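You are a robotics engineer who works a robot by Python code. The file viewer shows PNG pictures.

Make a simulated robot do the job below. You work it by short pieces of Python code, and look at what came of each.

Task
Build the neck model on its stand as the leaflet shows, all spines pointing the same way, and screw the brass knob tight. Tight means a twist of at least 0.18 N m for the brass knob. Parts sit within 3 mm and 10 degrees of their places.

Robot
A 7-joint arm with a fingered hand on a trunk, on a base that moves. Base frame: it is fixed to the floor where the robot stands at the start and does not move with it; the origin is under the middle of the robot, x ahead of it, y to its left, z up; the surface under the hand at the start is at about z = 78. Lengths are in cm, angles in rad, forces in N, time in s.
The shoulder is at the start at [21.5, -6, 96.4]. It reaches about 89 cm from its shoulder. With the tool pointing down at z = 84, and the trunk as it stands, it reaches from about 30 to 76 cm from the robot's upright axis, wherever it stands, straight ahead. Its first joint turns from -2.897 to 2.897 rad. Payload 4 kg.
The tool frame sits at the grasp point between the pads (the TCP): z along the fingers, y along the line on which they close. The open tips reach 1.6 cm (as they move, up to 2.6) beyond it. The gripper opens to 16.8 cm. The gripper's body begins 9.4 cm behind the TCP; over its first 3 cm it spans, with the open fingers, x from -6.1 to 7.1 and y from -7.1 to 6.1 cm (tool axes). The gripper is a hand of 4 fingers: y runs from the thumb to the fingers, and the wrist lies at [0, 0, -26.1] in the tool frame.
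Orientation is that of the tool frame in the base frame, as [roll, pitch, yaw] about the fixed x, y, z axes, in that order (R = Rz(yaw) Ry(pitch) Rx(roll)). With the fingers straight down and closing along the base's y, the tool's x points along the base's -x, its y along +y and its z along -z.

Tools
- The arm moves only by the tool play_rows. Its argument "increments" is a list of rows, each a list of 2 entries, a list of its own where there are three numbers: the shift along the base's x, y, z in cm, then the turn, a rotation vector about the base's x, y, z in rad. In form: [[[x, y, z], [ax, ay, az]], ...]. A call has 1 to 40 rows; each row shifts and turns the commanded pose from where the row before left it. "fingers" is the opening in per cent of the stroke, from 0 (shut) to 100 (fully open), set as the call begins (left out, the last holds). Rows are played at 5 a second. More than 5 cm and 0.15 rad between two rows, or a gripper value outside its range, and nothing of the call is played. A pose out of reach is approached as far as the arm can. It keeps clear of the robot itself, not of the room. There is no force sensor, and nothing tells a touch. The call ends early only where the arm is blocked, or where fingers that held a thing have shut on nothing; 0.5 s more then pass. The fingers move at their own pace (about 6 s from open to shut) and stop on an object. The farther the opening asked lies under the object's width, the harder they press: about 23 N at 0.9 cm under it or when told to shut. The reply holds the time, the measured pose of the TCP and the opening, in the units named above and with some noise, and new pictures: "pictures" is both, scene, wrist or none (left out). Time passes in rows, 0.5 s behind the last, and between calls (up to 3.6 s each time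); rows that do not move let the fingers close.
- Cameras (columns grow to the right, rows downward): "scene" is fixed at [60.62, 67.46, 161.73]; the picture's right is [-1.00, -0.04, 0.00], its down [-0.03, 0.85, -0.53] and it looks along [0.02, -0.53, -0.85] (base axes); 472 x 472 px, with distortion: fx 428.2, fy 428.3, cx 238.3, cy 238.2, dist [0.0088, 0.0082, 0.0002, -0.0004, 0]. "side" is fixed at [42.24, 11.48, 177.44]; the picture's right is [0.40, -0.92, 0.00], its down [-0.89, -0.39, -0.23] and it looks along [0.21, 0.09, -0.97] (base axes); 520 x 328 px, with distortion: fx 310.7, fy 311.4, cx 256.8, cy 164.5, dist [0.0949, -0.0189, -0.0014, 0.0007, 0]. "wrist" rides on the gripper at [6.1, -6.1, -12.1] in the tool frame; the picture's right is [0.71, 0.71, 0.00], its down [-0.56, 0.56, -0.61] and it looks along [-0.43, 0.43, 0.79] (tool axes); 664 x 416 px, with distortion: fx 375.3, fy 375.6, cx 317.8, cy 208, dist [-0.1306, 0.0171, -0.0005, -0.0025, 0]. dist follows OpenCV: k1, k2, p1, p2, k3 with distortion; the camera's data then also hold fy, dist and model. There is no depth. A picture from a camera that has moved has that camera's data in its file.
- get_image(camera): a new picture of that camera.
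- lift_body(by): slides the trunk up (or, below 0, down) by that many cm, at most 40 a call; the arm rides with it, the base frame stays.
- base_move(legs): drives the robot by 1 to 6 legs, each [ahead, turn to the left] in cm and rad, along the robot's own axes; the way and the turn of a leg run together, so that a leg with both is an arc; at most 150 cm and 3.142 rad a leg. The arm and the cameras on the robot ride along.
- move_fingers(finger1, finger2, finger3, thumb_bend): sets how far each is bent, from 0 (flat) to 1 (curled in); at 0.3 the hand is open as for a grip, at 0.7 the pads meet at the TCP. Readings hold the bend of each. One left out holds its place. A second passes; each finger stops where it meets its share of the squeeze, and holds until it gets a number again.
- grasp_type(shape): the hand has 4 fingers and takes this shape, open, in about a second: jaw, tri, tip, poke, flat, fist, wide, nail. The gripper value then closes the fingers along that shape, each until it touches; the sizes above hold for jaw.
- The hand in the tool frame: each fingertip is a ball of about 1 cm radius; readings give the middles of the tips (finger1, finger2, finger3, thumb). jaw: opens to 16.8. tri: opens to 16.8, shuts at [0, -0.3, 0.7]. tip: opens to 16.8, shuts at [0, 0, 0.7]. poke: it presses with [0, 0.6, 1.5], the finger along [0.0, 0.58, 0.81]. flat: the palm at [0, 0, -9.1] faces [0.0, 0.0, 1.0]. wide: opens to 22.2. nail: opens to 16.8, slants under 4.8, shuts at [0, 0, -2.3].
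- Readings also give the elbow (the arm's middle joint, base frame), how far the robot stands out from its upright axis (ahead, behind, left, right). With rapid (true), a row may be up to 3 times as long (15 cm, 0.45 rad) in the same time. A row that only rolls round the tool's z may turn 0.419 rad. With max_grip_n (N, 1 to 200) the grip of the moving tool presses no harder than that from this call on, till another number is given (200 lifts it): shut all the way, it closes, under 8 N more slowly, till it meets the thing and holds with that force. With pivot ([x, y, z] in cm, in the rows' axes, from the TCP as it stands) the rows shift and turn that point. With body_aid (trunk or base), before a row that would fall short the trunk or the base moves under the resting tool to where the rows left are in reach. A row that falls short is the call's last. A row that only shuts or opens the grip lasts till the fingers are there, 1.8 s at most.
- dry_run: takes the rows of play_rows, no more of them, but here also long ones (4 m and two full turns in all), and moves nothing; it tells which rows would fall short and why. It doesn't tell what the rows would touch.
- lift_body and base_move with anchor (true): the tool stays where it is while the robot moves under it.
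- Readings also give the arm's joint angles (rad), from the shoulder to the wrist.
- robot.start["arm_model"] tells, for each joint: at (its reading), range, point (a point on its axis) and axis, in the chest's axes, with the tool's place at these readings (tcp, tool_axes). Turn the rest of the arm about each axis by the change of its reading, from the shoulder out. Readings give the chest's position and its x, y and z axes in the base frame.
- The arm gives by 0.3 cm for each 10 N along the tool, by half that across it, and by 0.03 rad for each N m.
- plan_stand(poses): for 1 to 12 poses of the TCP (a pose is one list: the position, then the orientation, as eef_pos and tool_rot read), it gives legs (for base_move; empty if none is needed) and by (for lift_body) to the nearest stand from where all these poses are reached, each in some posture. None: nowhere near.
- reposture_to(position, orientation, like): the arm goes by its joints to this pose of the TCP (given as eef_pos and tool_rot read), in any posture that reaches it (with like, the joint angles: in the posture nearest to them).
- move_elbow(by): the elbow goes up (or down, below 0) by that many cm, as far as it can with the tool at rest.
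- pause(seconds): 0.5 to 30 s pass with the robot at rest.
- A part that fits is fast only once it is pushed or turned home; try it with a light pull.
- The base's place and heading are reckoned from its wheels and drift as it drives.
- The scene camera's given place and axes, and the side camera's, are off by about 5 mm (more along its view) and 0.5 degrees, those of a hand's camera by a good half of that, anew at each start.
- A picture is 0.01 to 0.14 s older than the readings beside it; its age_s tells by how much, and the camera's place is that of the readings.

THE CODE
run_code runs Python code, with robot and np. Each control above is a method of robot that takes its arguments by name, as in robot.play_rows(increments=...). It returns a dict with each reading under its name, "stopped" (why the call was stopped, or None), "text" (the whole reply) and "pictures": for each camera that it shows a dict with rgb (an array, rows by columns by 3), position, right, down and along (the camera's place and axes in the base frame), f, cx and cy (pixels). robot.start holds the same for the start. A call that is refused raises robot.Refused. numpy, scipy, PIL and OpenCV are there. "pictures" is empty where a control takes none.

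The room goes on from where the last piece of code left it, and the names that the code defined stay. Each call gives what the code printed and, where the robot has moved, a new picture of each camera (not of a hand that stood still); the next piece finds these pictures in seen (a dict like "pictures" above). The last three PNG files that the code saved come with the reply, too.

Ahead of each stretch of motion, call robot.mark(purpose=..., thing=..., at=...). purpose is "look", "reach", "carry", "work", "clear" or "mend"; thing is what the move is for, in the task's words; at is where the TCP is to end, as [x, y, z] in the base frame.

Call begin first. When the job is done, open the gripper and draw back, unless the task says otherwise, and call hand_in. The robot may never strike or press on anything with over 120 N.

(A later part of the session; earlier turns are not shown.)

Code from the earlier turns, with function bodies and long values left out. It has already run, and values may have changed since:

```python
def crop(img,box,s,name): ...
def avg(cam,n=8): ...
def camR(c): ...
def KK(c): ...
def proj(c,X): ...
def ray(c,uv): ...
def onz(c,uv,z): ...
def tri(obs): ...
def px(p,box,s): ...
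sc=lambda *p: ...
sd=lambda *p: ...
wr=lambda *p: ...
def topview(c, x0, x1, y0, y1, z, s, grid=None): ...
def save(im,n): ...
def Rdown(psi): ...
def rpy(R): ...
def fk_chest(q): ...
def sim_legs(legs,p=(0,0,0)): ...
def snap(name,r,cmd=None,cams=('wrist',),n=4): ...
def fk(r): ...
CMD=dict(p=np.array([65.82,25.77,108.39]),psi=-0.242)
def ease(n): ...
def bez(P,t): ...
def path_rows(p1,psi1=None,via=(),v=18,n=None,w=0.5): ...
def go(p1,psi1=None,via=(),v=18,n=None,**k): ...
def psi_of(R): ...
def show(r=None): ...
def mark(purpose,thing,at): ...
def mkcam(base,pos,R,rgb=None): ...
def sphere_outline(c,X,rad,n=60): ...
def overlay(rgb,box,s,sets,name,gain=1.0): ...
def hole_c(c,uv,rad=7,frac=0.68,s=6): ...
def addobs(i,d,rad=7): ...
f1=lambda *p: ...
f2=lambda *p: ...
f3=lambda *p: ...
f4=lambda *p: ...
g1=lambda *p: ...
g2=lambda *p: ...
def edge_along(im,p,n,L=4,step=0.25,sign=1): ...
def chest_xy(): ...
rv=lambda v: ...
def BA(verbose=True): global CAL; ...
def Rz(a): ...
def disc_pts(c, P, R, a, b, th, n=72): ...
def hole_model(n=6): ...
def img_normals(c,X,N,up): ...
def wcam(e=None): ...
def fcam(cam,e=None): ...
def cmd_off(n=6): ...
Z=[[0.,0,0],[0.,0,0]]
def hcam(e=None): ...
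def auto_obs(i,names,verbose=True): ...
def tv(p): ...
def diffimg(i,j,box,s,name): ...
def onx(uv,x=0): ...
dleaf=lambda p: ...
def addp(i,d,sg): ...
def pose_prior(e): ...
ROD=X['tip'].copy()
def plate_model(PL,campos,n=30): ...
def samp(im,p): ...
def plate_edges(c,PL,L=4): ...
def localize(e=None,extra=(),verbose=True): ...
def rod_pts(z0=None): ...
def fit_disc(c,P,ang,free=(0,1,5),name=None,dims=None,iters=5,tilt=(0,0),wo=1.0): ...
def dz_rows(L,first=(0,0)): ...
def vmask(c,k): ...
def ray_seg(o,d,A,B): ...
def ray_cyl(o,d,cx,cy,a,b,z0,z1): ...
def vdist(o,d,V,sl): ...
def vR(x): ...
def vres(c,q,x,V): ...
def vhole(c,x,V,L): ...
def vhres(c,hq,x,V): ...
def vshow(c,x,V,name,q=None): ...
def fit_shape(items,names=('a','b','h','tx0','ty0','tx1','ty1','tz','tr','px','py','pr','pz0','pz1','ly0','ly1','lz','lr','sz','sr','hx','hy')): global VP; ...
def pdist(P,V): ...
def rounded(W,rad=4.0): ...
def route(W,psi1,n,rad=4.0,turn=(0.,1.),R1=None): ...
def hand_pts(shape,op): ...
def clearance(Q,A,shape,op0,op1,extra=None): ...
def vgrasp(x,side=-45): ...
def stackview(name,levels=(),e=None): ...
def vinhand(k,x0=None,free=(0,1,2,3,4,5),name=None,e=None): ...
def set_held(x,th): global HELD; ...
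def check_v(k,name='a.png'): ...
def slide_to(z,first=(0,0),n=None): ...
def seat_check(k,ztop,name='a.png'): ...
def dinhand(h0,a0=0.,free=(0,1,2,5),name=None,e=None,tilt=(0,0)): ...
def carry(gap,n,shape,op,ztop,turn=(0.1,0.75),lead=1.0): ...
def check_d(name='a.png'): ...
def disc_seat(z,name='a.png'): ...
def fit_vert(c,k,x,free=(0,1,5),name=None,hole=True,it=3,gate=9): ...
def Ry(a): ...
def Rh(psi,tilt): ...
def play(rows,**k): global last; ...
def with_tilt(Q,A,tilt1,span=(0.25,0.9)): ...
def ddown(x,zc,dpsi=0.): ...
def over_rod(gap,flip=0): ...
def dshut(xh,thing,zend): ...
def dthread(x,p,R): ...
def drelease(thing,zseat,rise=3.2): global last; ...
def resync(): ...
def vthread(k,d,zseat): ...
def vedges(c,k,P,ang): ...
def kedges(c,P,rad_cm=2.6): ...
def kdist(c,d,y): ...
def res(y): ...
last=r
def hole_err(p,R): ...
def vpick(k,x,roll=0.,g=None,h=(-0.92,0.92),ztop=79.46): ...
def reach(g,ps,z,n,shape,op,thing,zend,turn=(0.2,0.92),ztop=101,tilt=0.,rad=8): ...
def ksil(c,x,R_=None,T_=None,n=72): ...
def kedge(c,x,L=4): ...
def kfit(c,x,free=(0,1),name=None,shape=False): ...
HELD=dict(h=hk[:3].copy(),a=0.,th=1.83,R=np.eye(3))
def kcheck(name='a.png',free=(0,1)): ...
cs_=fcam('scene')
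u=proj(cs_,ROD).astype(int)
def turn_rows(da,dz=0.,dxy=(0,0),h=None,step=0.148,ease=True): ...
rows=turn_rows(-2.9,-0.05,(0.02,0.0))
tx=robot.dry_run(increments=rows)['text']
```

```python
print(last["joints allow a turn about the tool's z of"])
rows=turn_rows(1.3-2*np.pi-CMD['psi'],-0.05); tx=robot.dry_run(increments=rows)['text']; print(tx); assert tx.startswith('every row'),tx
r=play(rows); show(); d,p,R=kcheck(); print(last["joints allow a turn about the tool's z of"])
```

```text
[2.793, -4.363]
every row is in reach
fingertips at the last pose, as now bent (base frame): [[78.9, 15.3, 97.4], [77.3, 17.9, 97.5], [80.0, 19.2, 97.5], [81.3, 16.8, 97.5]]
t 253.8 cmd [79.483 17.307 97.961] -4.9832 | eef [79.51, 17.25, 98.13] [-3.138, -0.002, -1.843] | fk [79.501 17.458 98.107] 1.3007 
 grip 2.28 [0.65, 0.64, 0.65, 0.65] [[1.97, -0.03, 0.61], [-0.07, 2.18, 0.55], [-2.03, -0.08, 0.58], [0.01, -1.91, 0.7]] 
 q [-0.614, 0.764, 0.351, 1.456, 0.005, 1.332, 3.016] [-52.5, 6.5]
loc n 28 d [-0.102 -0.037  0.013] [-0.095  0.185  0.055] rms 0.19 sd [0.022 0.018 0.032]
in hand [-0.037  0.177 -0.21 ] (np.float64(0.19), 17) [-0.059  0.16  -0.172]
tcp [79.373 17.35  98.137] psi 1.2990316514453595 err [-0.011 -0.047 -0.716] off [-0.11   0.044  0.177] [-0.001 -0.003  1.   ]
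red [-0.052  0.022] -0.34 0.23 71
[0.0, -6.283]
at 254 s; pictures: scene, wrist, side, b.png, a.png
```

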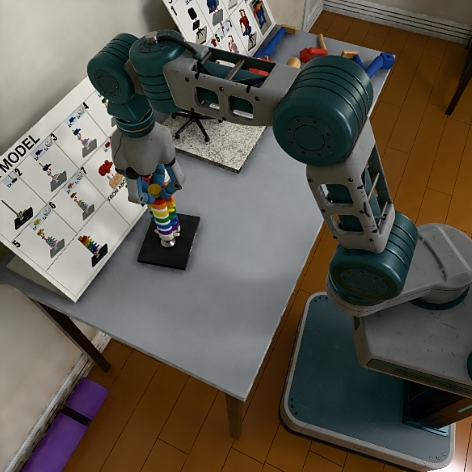

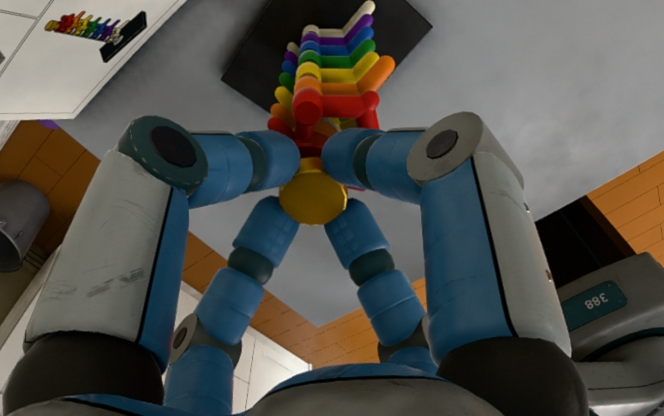

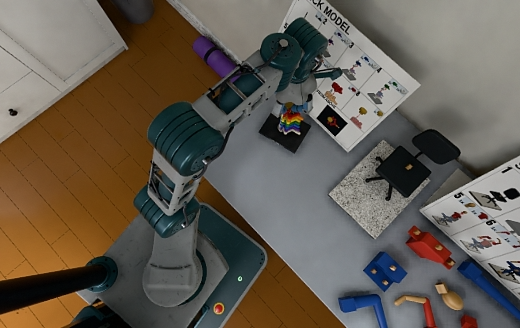

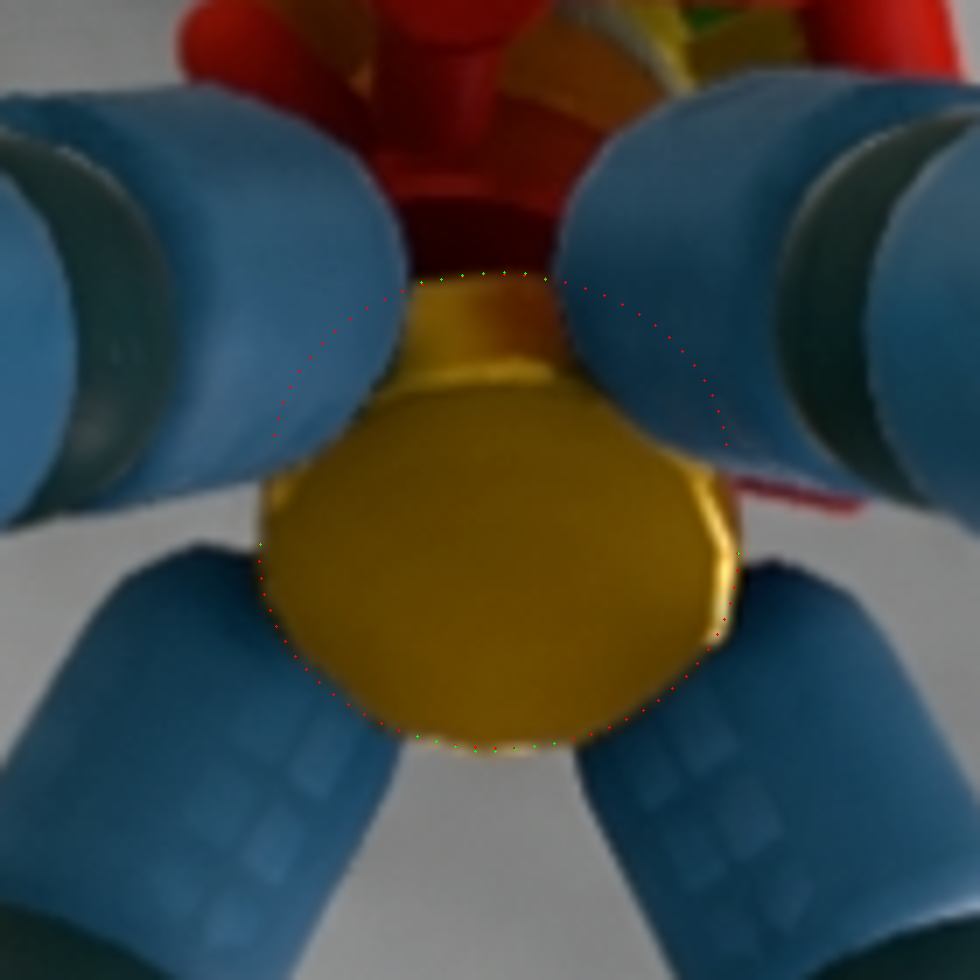

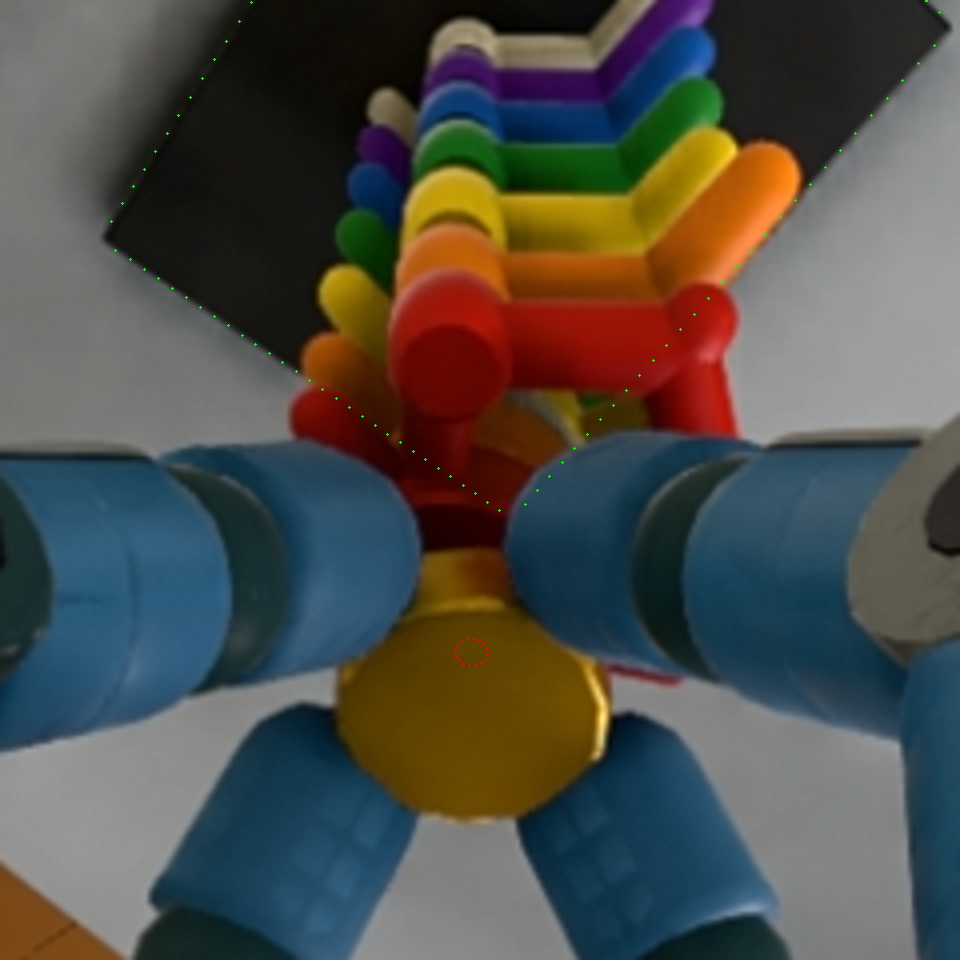

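```python
def roll_rows(da,step=0.40):
    n=int(np.ceil(abs(da)/step+1)); w=np.ones(n)
    if n>2: w[0]=w[-1]=0.5
    return [[[0.,0,0],[0.,0,float(da*a/w.sum())]] for a in w]
t=np.array([79.296,17.341,98.12])
rows=[Z,[(t-CMD['p']).tolist(),[0,0,0.1]]]+roll_rows(0.7-CMD['psi']-0.1)
tx=robot.dry_run(increments=rows)['text']; print(tx)
mark('reach','brass knob',t)
r=play(rows,fingers=22); show(); print(last["joints allow a turn about the tool's z of"])
HELD['h']=np.array([0,0,-0.2]); d,p,R=kcheck()
c,p,R=localize(); print(kfit(c,np.r_[ROD[:2],97.9,0,0],(2,)),kfit(c,np.r_[ROD[:2],97.9,0,0],(0,1,2)))
```

```text
every row is in reach
fingertips at the last pose, as now bent (base frame): [[77.7, 16.1, 97.6], [77.9, 19.0, 97.6], [80.8, 18.6, 97.6], [80.5, 15.9, 97.5]]
t 258.3 cmd [79.296 17.341 98.12 ] 0.7 | eef [79.26, 17.47, 98.37] [3.139, -0.004, -2.438] | fk [79.34  17.418 98.259] 0.7014 
 grip 3.75 [0.61, 0.61, 0.61, 0.61] [[2.81, -0.02, 0.75], [0.02, 2.82, 0.61], [-2.74, 0.02, 0.65], [0.02, -2.78, 0.6]] 
 q [0.063, -0.178, 0.229, 1.628, -0.002, 1.29, -2.396] [-52.5, 6.5]
[6.283, -0.698]
loc n 18 d [ 0.03  -0.004 -0.004] [-0.004 -0.079  0.066] rms 0.26 sd [0.02 0.06 0.05]
in hand [-0.075 -0.007 -0.2  ] (np.float64(0.31), 70) [-0.045  0.02  -0.259]
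tcp [79.312 17.421 98.248] psi 0.7020773954747964 err [ 0.085  0.052 -0.595] off [0.016 0.08  0.128] [-0.003  0.004  1.   ]
red [-0.012 -0.001] -0.11 0.51 29
loc n 18 d [ 0.03  -0.004 -0.004] [-0.004 -0.079  0.066] rms 0.26 sd [0.02 0.06 0.05]
(array([79.216, 17.371, 98.054,  0.   ,  0.   ]), np.float64(0.63), 70, [1.355, 0.94]) (array([79.26 , 17.409, 97.989,  0.   ,  0.   ]), np.float64(0.31), 70, [1.355, 0.94])
at 258 s; pictures: scene, wrist, side, b.png, a.png
```

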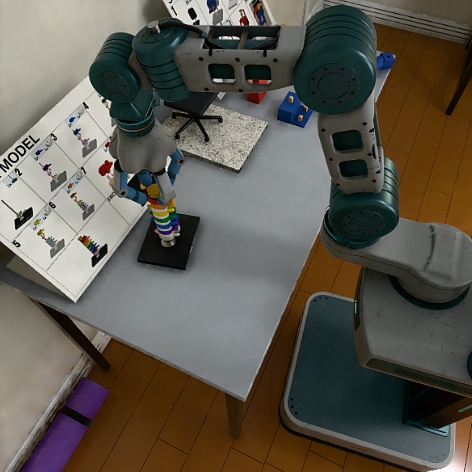

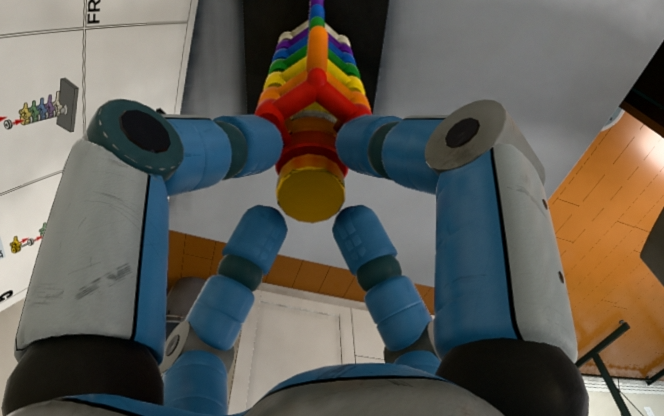

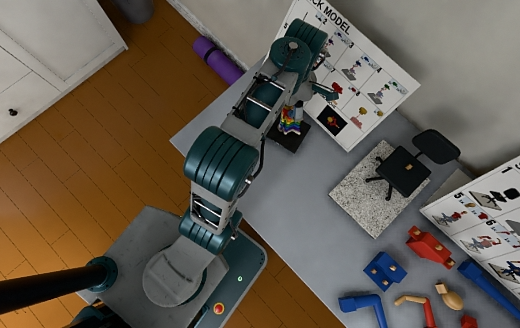

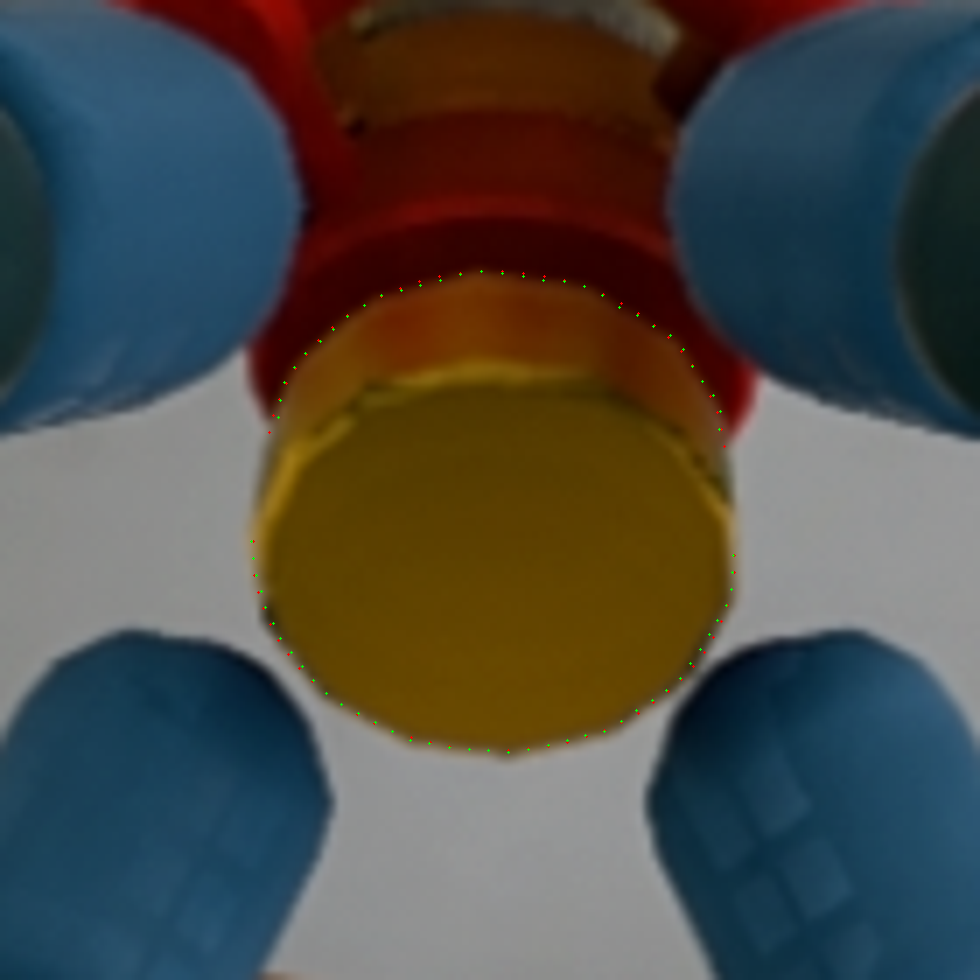

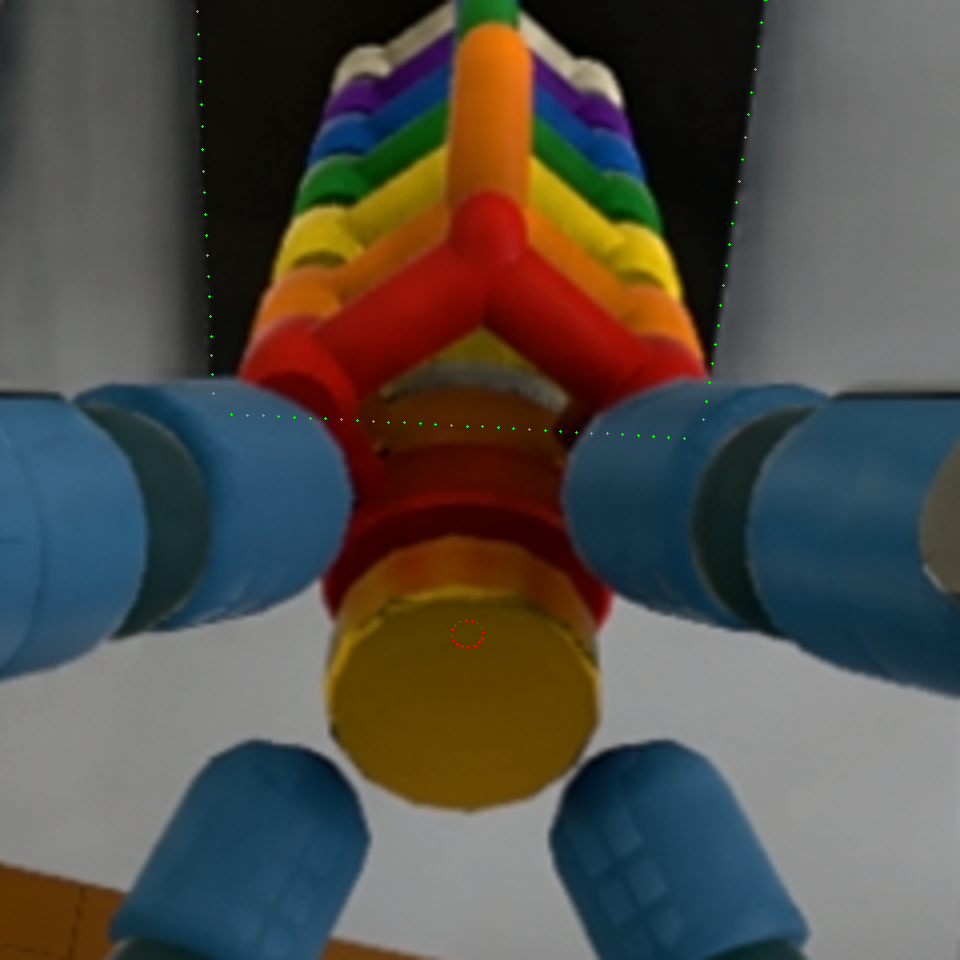

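```python
mark('work','brass knob',CMD['p']-[0,0,0.15])
r=play([Z],fingers=0,max_grip_n=10); show()
e=snap('k',last,dict(CMD)); a=kfit(hcam(),[0,0,-0.25,0,0],(0,1),'c.png'); print(a)
HELD['h']=a[0][:3].copy()
if np.linalg.norm(a[0][:2])<0.07: rows=[[[0.,0,-0.15],[0.,0,-0.14]]]+roll_rows(-4.86,0.3)
else: rows=turn_rows(-5.0,-0.15)
r=play(rows); show(); d,p,R=kcheck()
```

```text
t 259.7 cmd [79.296 17.341 98.12 ] 0.7 | eef [79.25, 17.35, 98.14] [3.137, -0.002, -2.445] | fk [79.268 17.365 98.211] 0.6953 
 grip 2.54 [0.64, 0.65, 0.65, 0.64] [[2.11, 0.0, 0.73], [0.03, 2.11, 0.62], [-2.01, 0.05, 0.67], [-0.05, -2.07, 0.64]] 
 q [0.063, -0.176, 0.227, 1.632, -0.003, 1.288, -2.391] [-52.5, 6.5]
(array([-0.005,  0.023, -0.25 ,  0.   ,  0.   ]), np.float64(0.21), 18, [1.355, 0.94])
t 263.9 cmd [79.296 17.341 97.97 ] -4.3 | eef [79.22, 17.42, 98.11] [3.14, 0.002, -1.162] | fk [79.267 17.432 98.111] 1.9785 
 grip 2.54 [0.65, 0.65, 0.65, 0.64] [[2.13, -0.04, 0.61], [0.03, 2.11, 0.62], [-1.94, -0.05, 0.61], [0.0, -2.04, 0.55]] 
 q [-0.536, 0.667, 0.316, 1.513, -0.005, 1.314, 2.367] [-52.5, 6.5]
loc n 53 d [-0.033 -0.075 -0.066] [-0.152  0.062  0.232] rms 0.21 sd [0.03  0.016 0.025]
in hand [ 0.036  0.059 -0.25 ] (np.float64(0.18), 18) [-0.043 -0.014 -0.091]
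tcp [79.246 17.356 98.005] psi 1.9790533716744165 err [ 0.009 -0.025 -0.888] off [-0.05   0.015  0.035] [ 0.002 -0.     1.   ]
red [-0.02  -0.057] 0.25 0.21 26
at 264 s; pictures: scene, wrist, side, c.png, b.png, a.png
```

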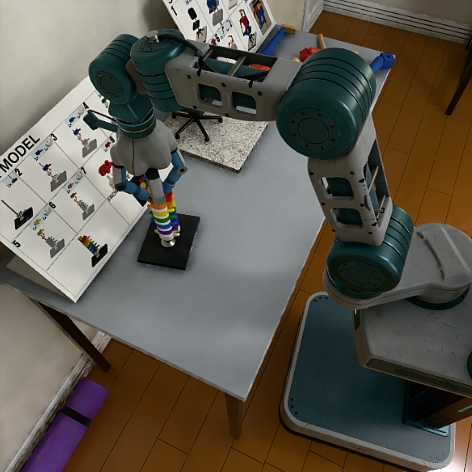

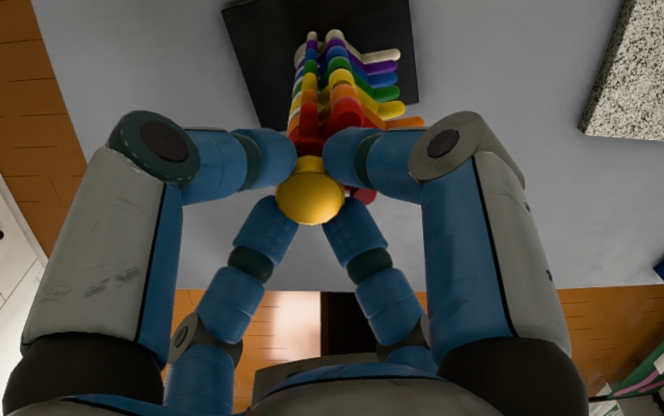

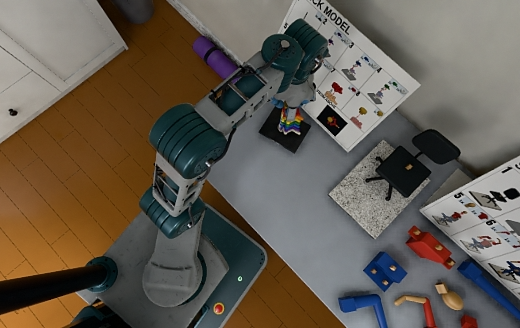

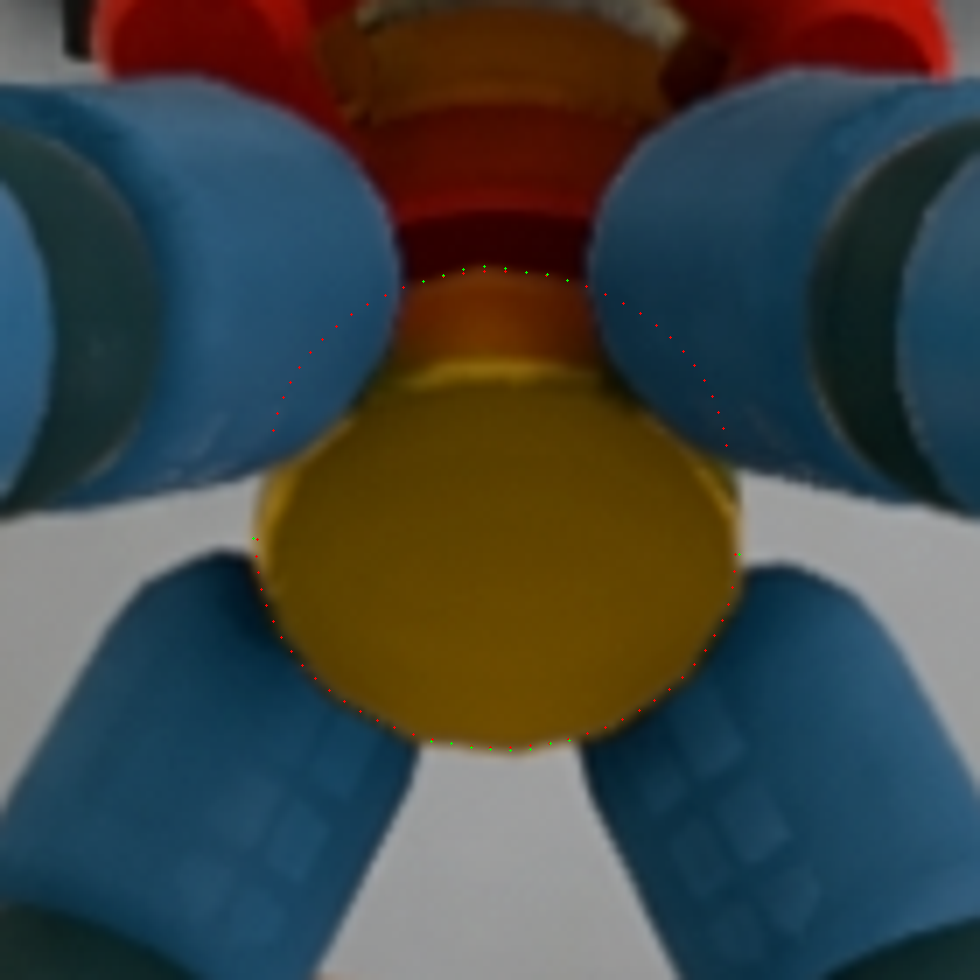

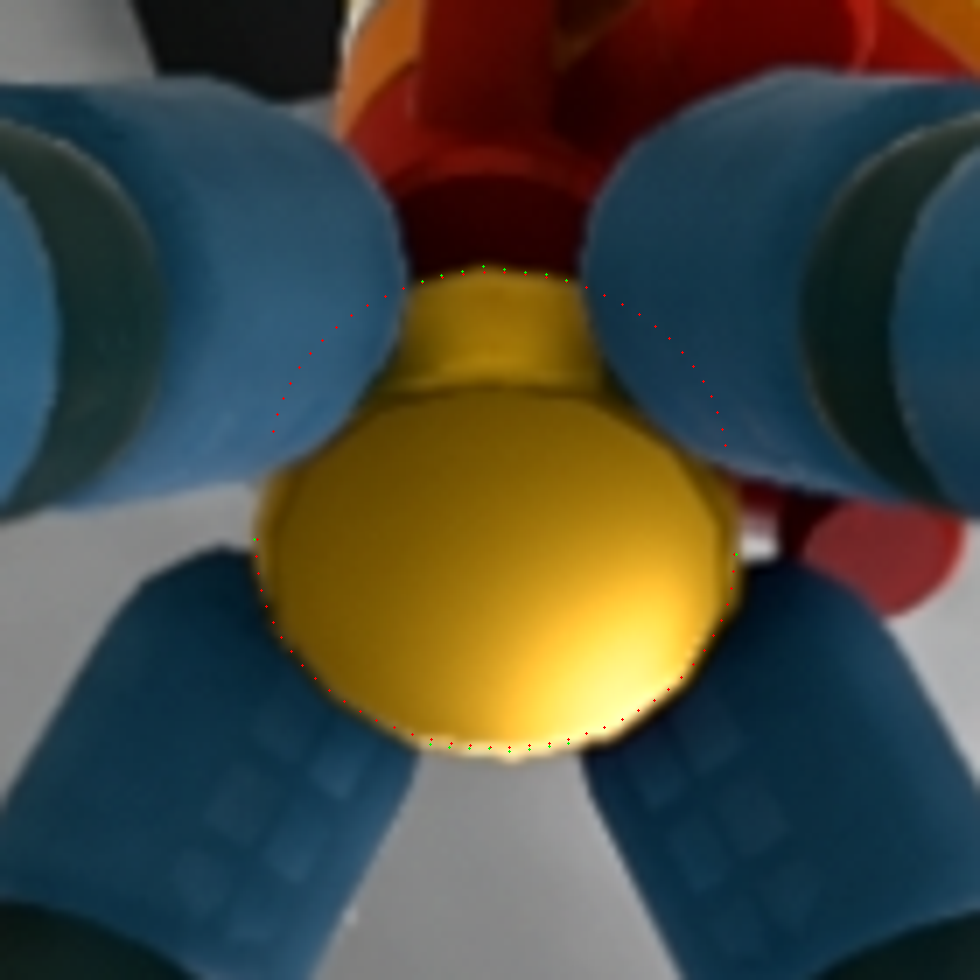

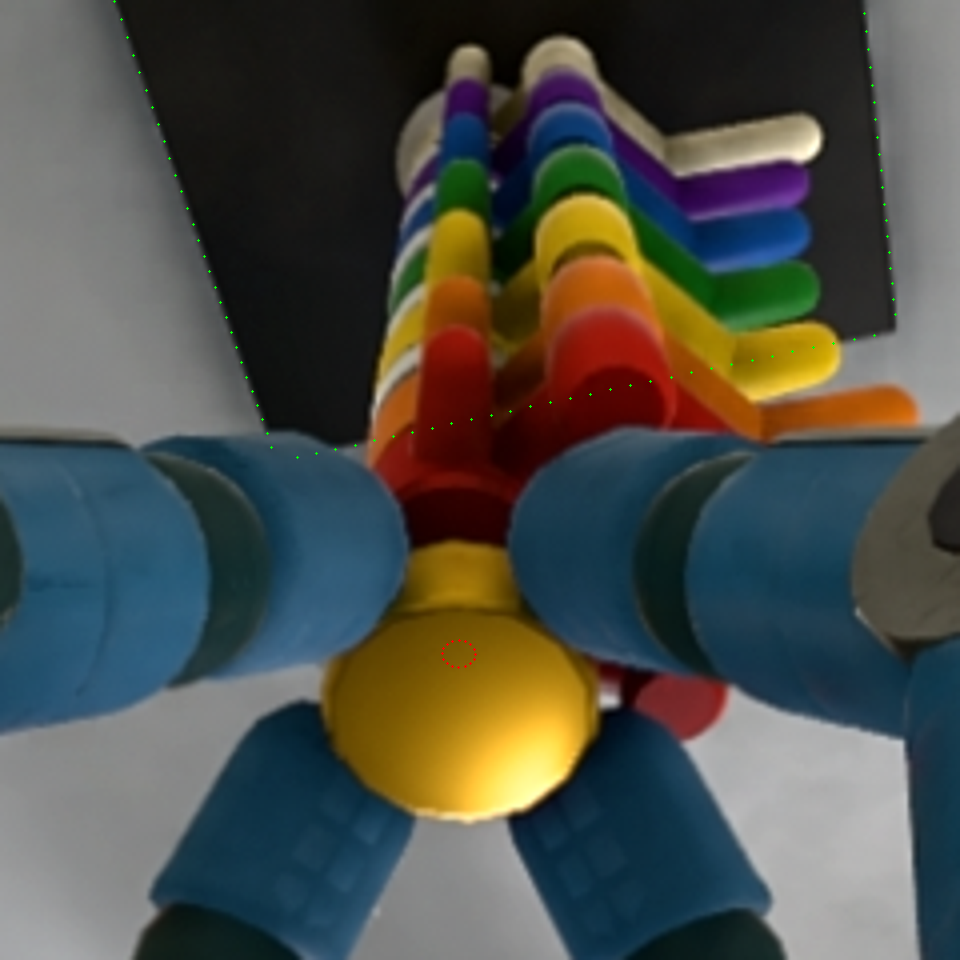

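```python
def rewind(ps):
    mark('reach','brass knob',CMD['p'])
    r=play([Z]+roll_rows(ps-CMD['psi']),fingers=22); show()
    HELD['h']=np.array([0,0,-0.22]); d,p,R=kcheck()
    c,p,R=localize(verbose=False); print(kfit(c,np.r_[ROD[:2],97.8,0,0],(2,))[:3],kfit(c,np.r_[ROD[:2],97.8,0,0],(0,1,2))[:3])
rewind(0.7)
```

```text
t 268.2 cmd [79.296 17.341 97.97 ] 0.7 | eef [79.23, 17.41, 98.06] [3.141, -0.005, -2.441] | fk [79.229 17.473 98.099] 0.702 
 grip 3.66 [0.61, 0.62, 0.61, 0.62] [[2.83, -0.03, 0.72], [0.03, 2.9, 0.66], [-2.77, 0.01, 0.66], [0.0, -2.82, 0.7]] 
 q [0.044, -0.157, 0.223, 1.634, 0.012, 1.288, -2.412] [-52.5, 6.5]
loc n 18 d [-0.014  0.002  0.002] [-0.002  0.039 -0.067] rms 0.2 sd [0.02  0.059 0.05 ]
in hand [-0.001 -0.011 -0.22 ] (np.float64(0.29), 66) [-0.021 -0.029 -0.18 ]
tcp [79.253 17.496 98.062] psi 0.701026853906476 err [ 0.027  0.12  -0.801] off [-0.043  0.155  0.092] [-0.005  0.001  1.   ]
red [-0.056 -0.068] 2.05 0.59 38
(array([79.216, 17.371, 98.008,  0.   ,  0.   ]), np.float64(0.46), 66) (array([79.253, 17.461, 97.878,  0.   ,  0.   ]), np.float64(0.3), 66)
at 268 s; pictures: scene, wrist, side, b.png, a.png
```

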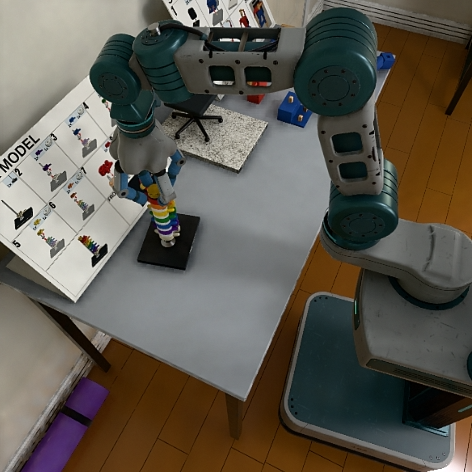

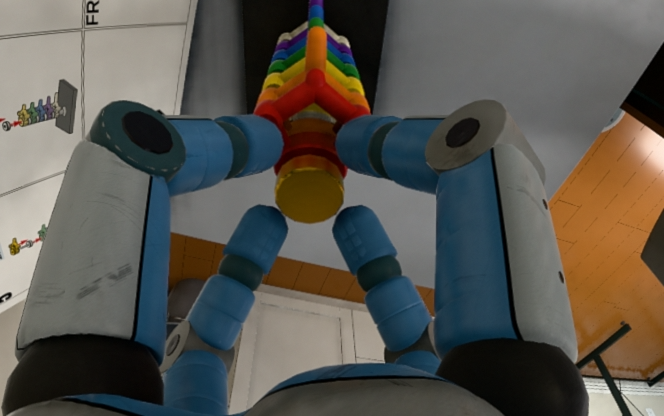

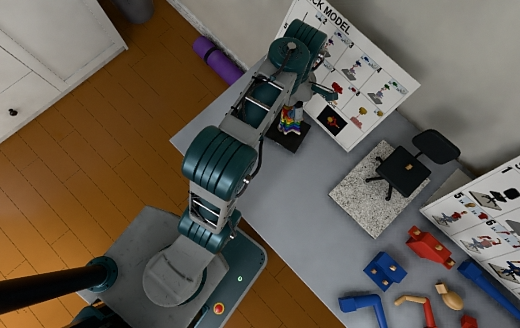

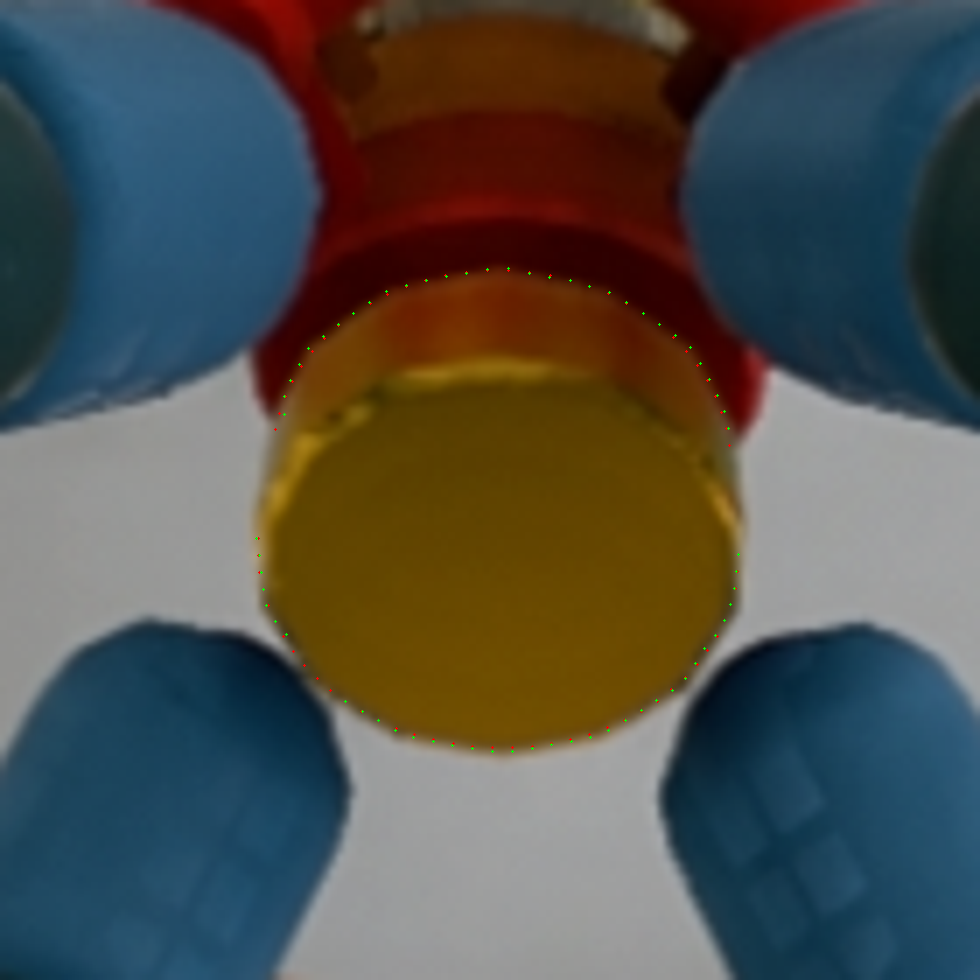

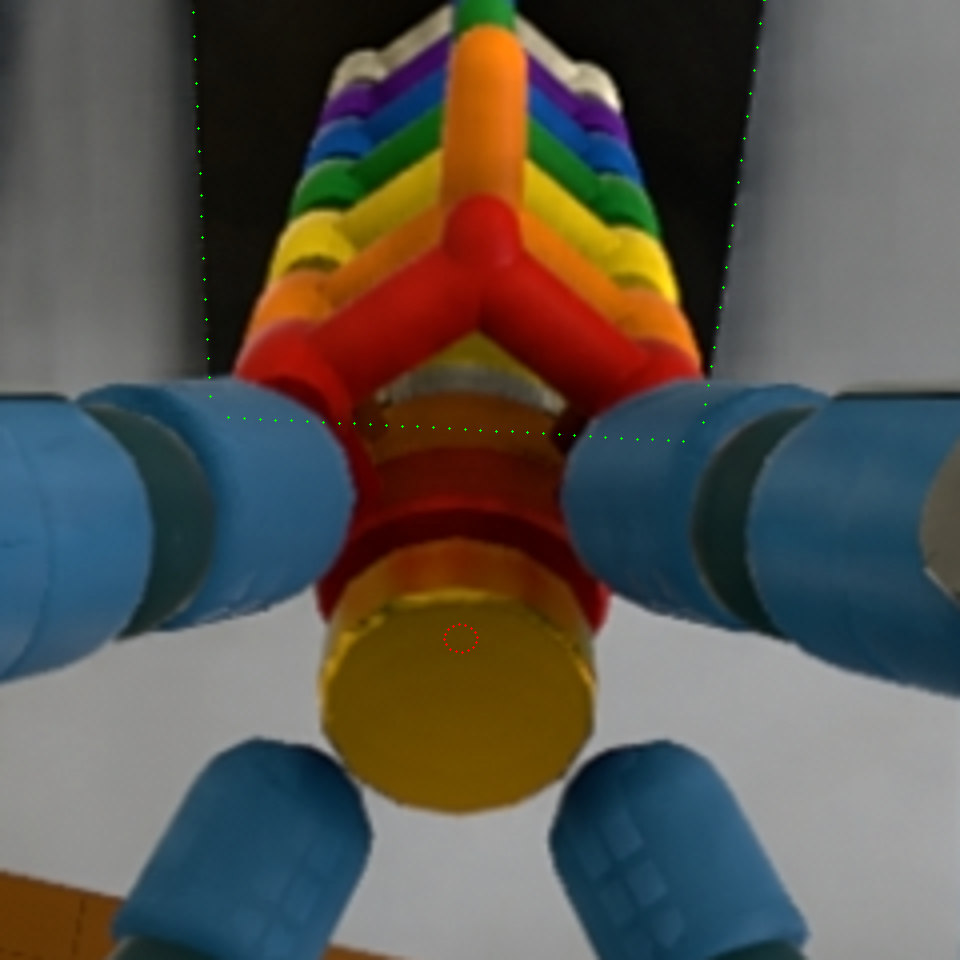

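```python
mark('work','brass knob',CMD['p']-[0,0,0.13])
r=play([Z],fingers=0,max_grip_n=10); show()
e=snap('k',last,dict(CMD)); a=kfit(hcam(),[0,0,-0.2,0,0],(0,1),'c.png'); print(a)
HELD['h']=a[0][:3].copy(); assert np.linalg.norm(a[0][:2])<0.08
r=play([[[0.,0,-0.13],[0.,0,-0.14]]]+roll_rows(-2.86,0.3)); show(); d,p,R=kcheck()
```

```text
t 269.4 cmd [79.296 17.341 97.97 ] 0.7 | eef [79.27, 17.38, 98.01] [3.141, -0.005, -2.441] | fk [79.225 17.331 98.071] 0.6989 
 grip 2.23 [0.65, 0.65, 0.65, 0.65] [[2.09, -0.01, 0.65], [-0.03, 2.02, 0.65], [-2.14, 0.0, 0.71], [0.0, -1.95, 0.62]] 
 q [0.045, -0.155, 0.223, 1.635, 0.012, 1.286, -2.412] [-52.5, 6.5]
(array([ 0.024,  0.044, -0.2  ,  0.   ,  0.   ]), np.float64(0.21), 17, [1.355, 0.94])
t 272.2 cmd [79.296 17.341 97.84 ] -2.3 | eef [79.34, 17.4, 98.02] [-3.141, 0.001, 0.837] | fk [79.133 17.348 97.969] -2.3073 
 grip 2.28 [0.65, 0.65, 0.65, 0.65] [[2.09, -0.01, 0.65], [0.02, 2.11, 0.59], [-2.12, 0.02, 0.57], [0.0, -1.95, 0.62]] 
 q [-0.347, 0.41, 0.253, 1.599, 0.002, 1.292, 0.431] [-52.5, 6.5]
loc n 23 d [ 0.004 -0.001 -0.   ] [ 0.017 -0.013  0.23 ] rms 0.4 sd [0.019 0.059 0.05 ]
in hand [ 0.055  0.067 -0.2  ] (np.float64(0.24), 17) [-0.032  0.001 -0.043]
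tcp [79.249 17.383 97.988] psi -2.306153904952194 err [ 0.046 -0.035 -0.855] off [-0.047  0.042  0.148] [ 0.001 -0.001  1.   ]
red [ 0.02  -0.045] -0.28 0.12 26
at 272 s; pictures: scene, wrist, side, c.png, b.png, a.png
```

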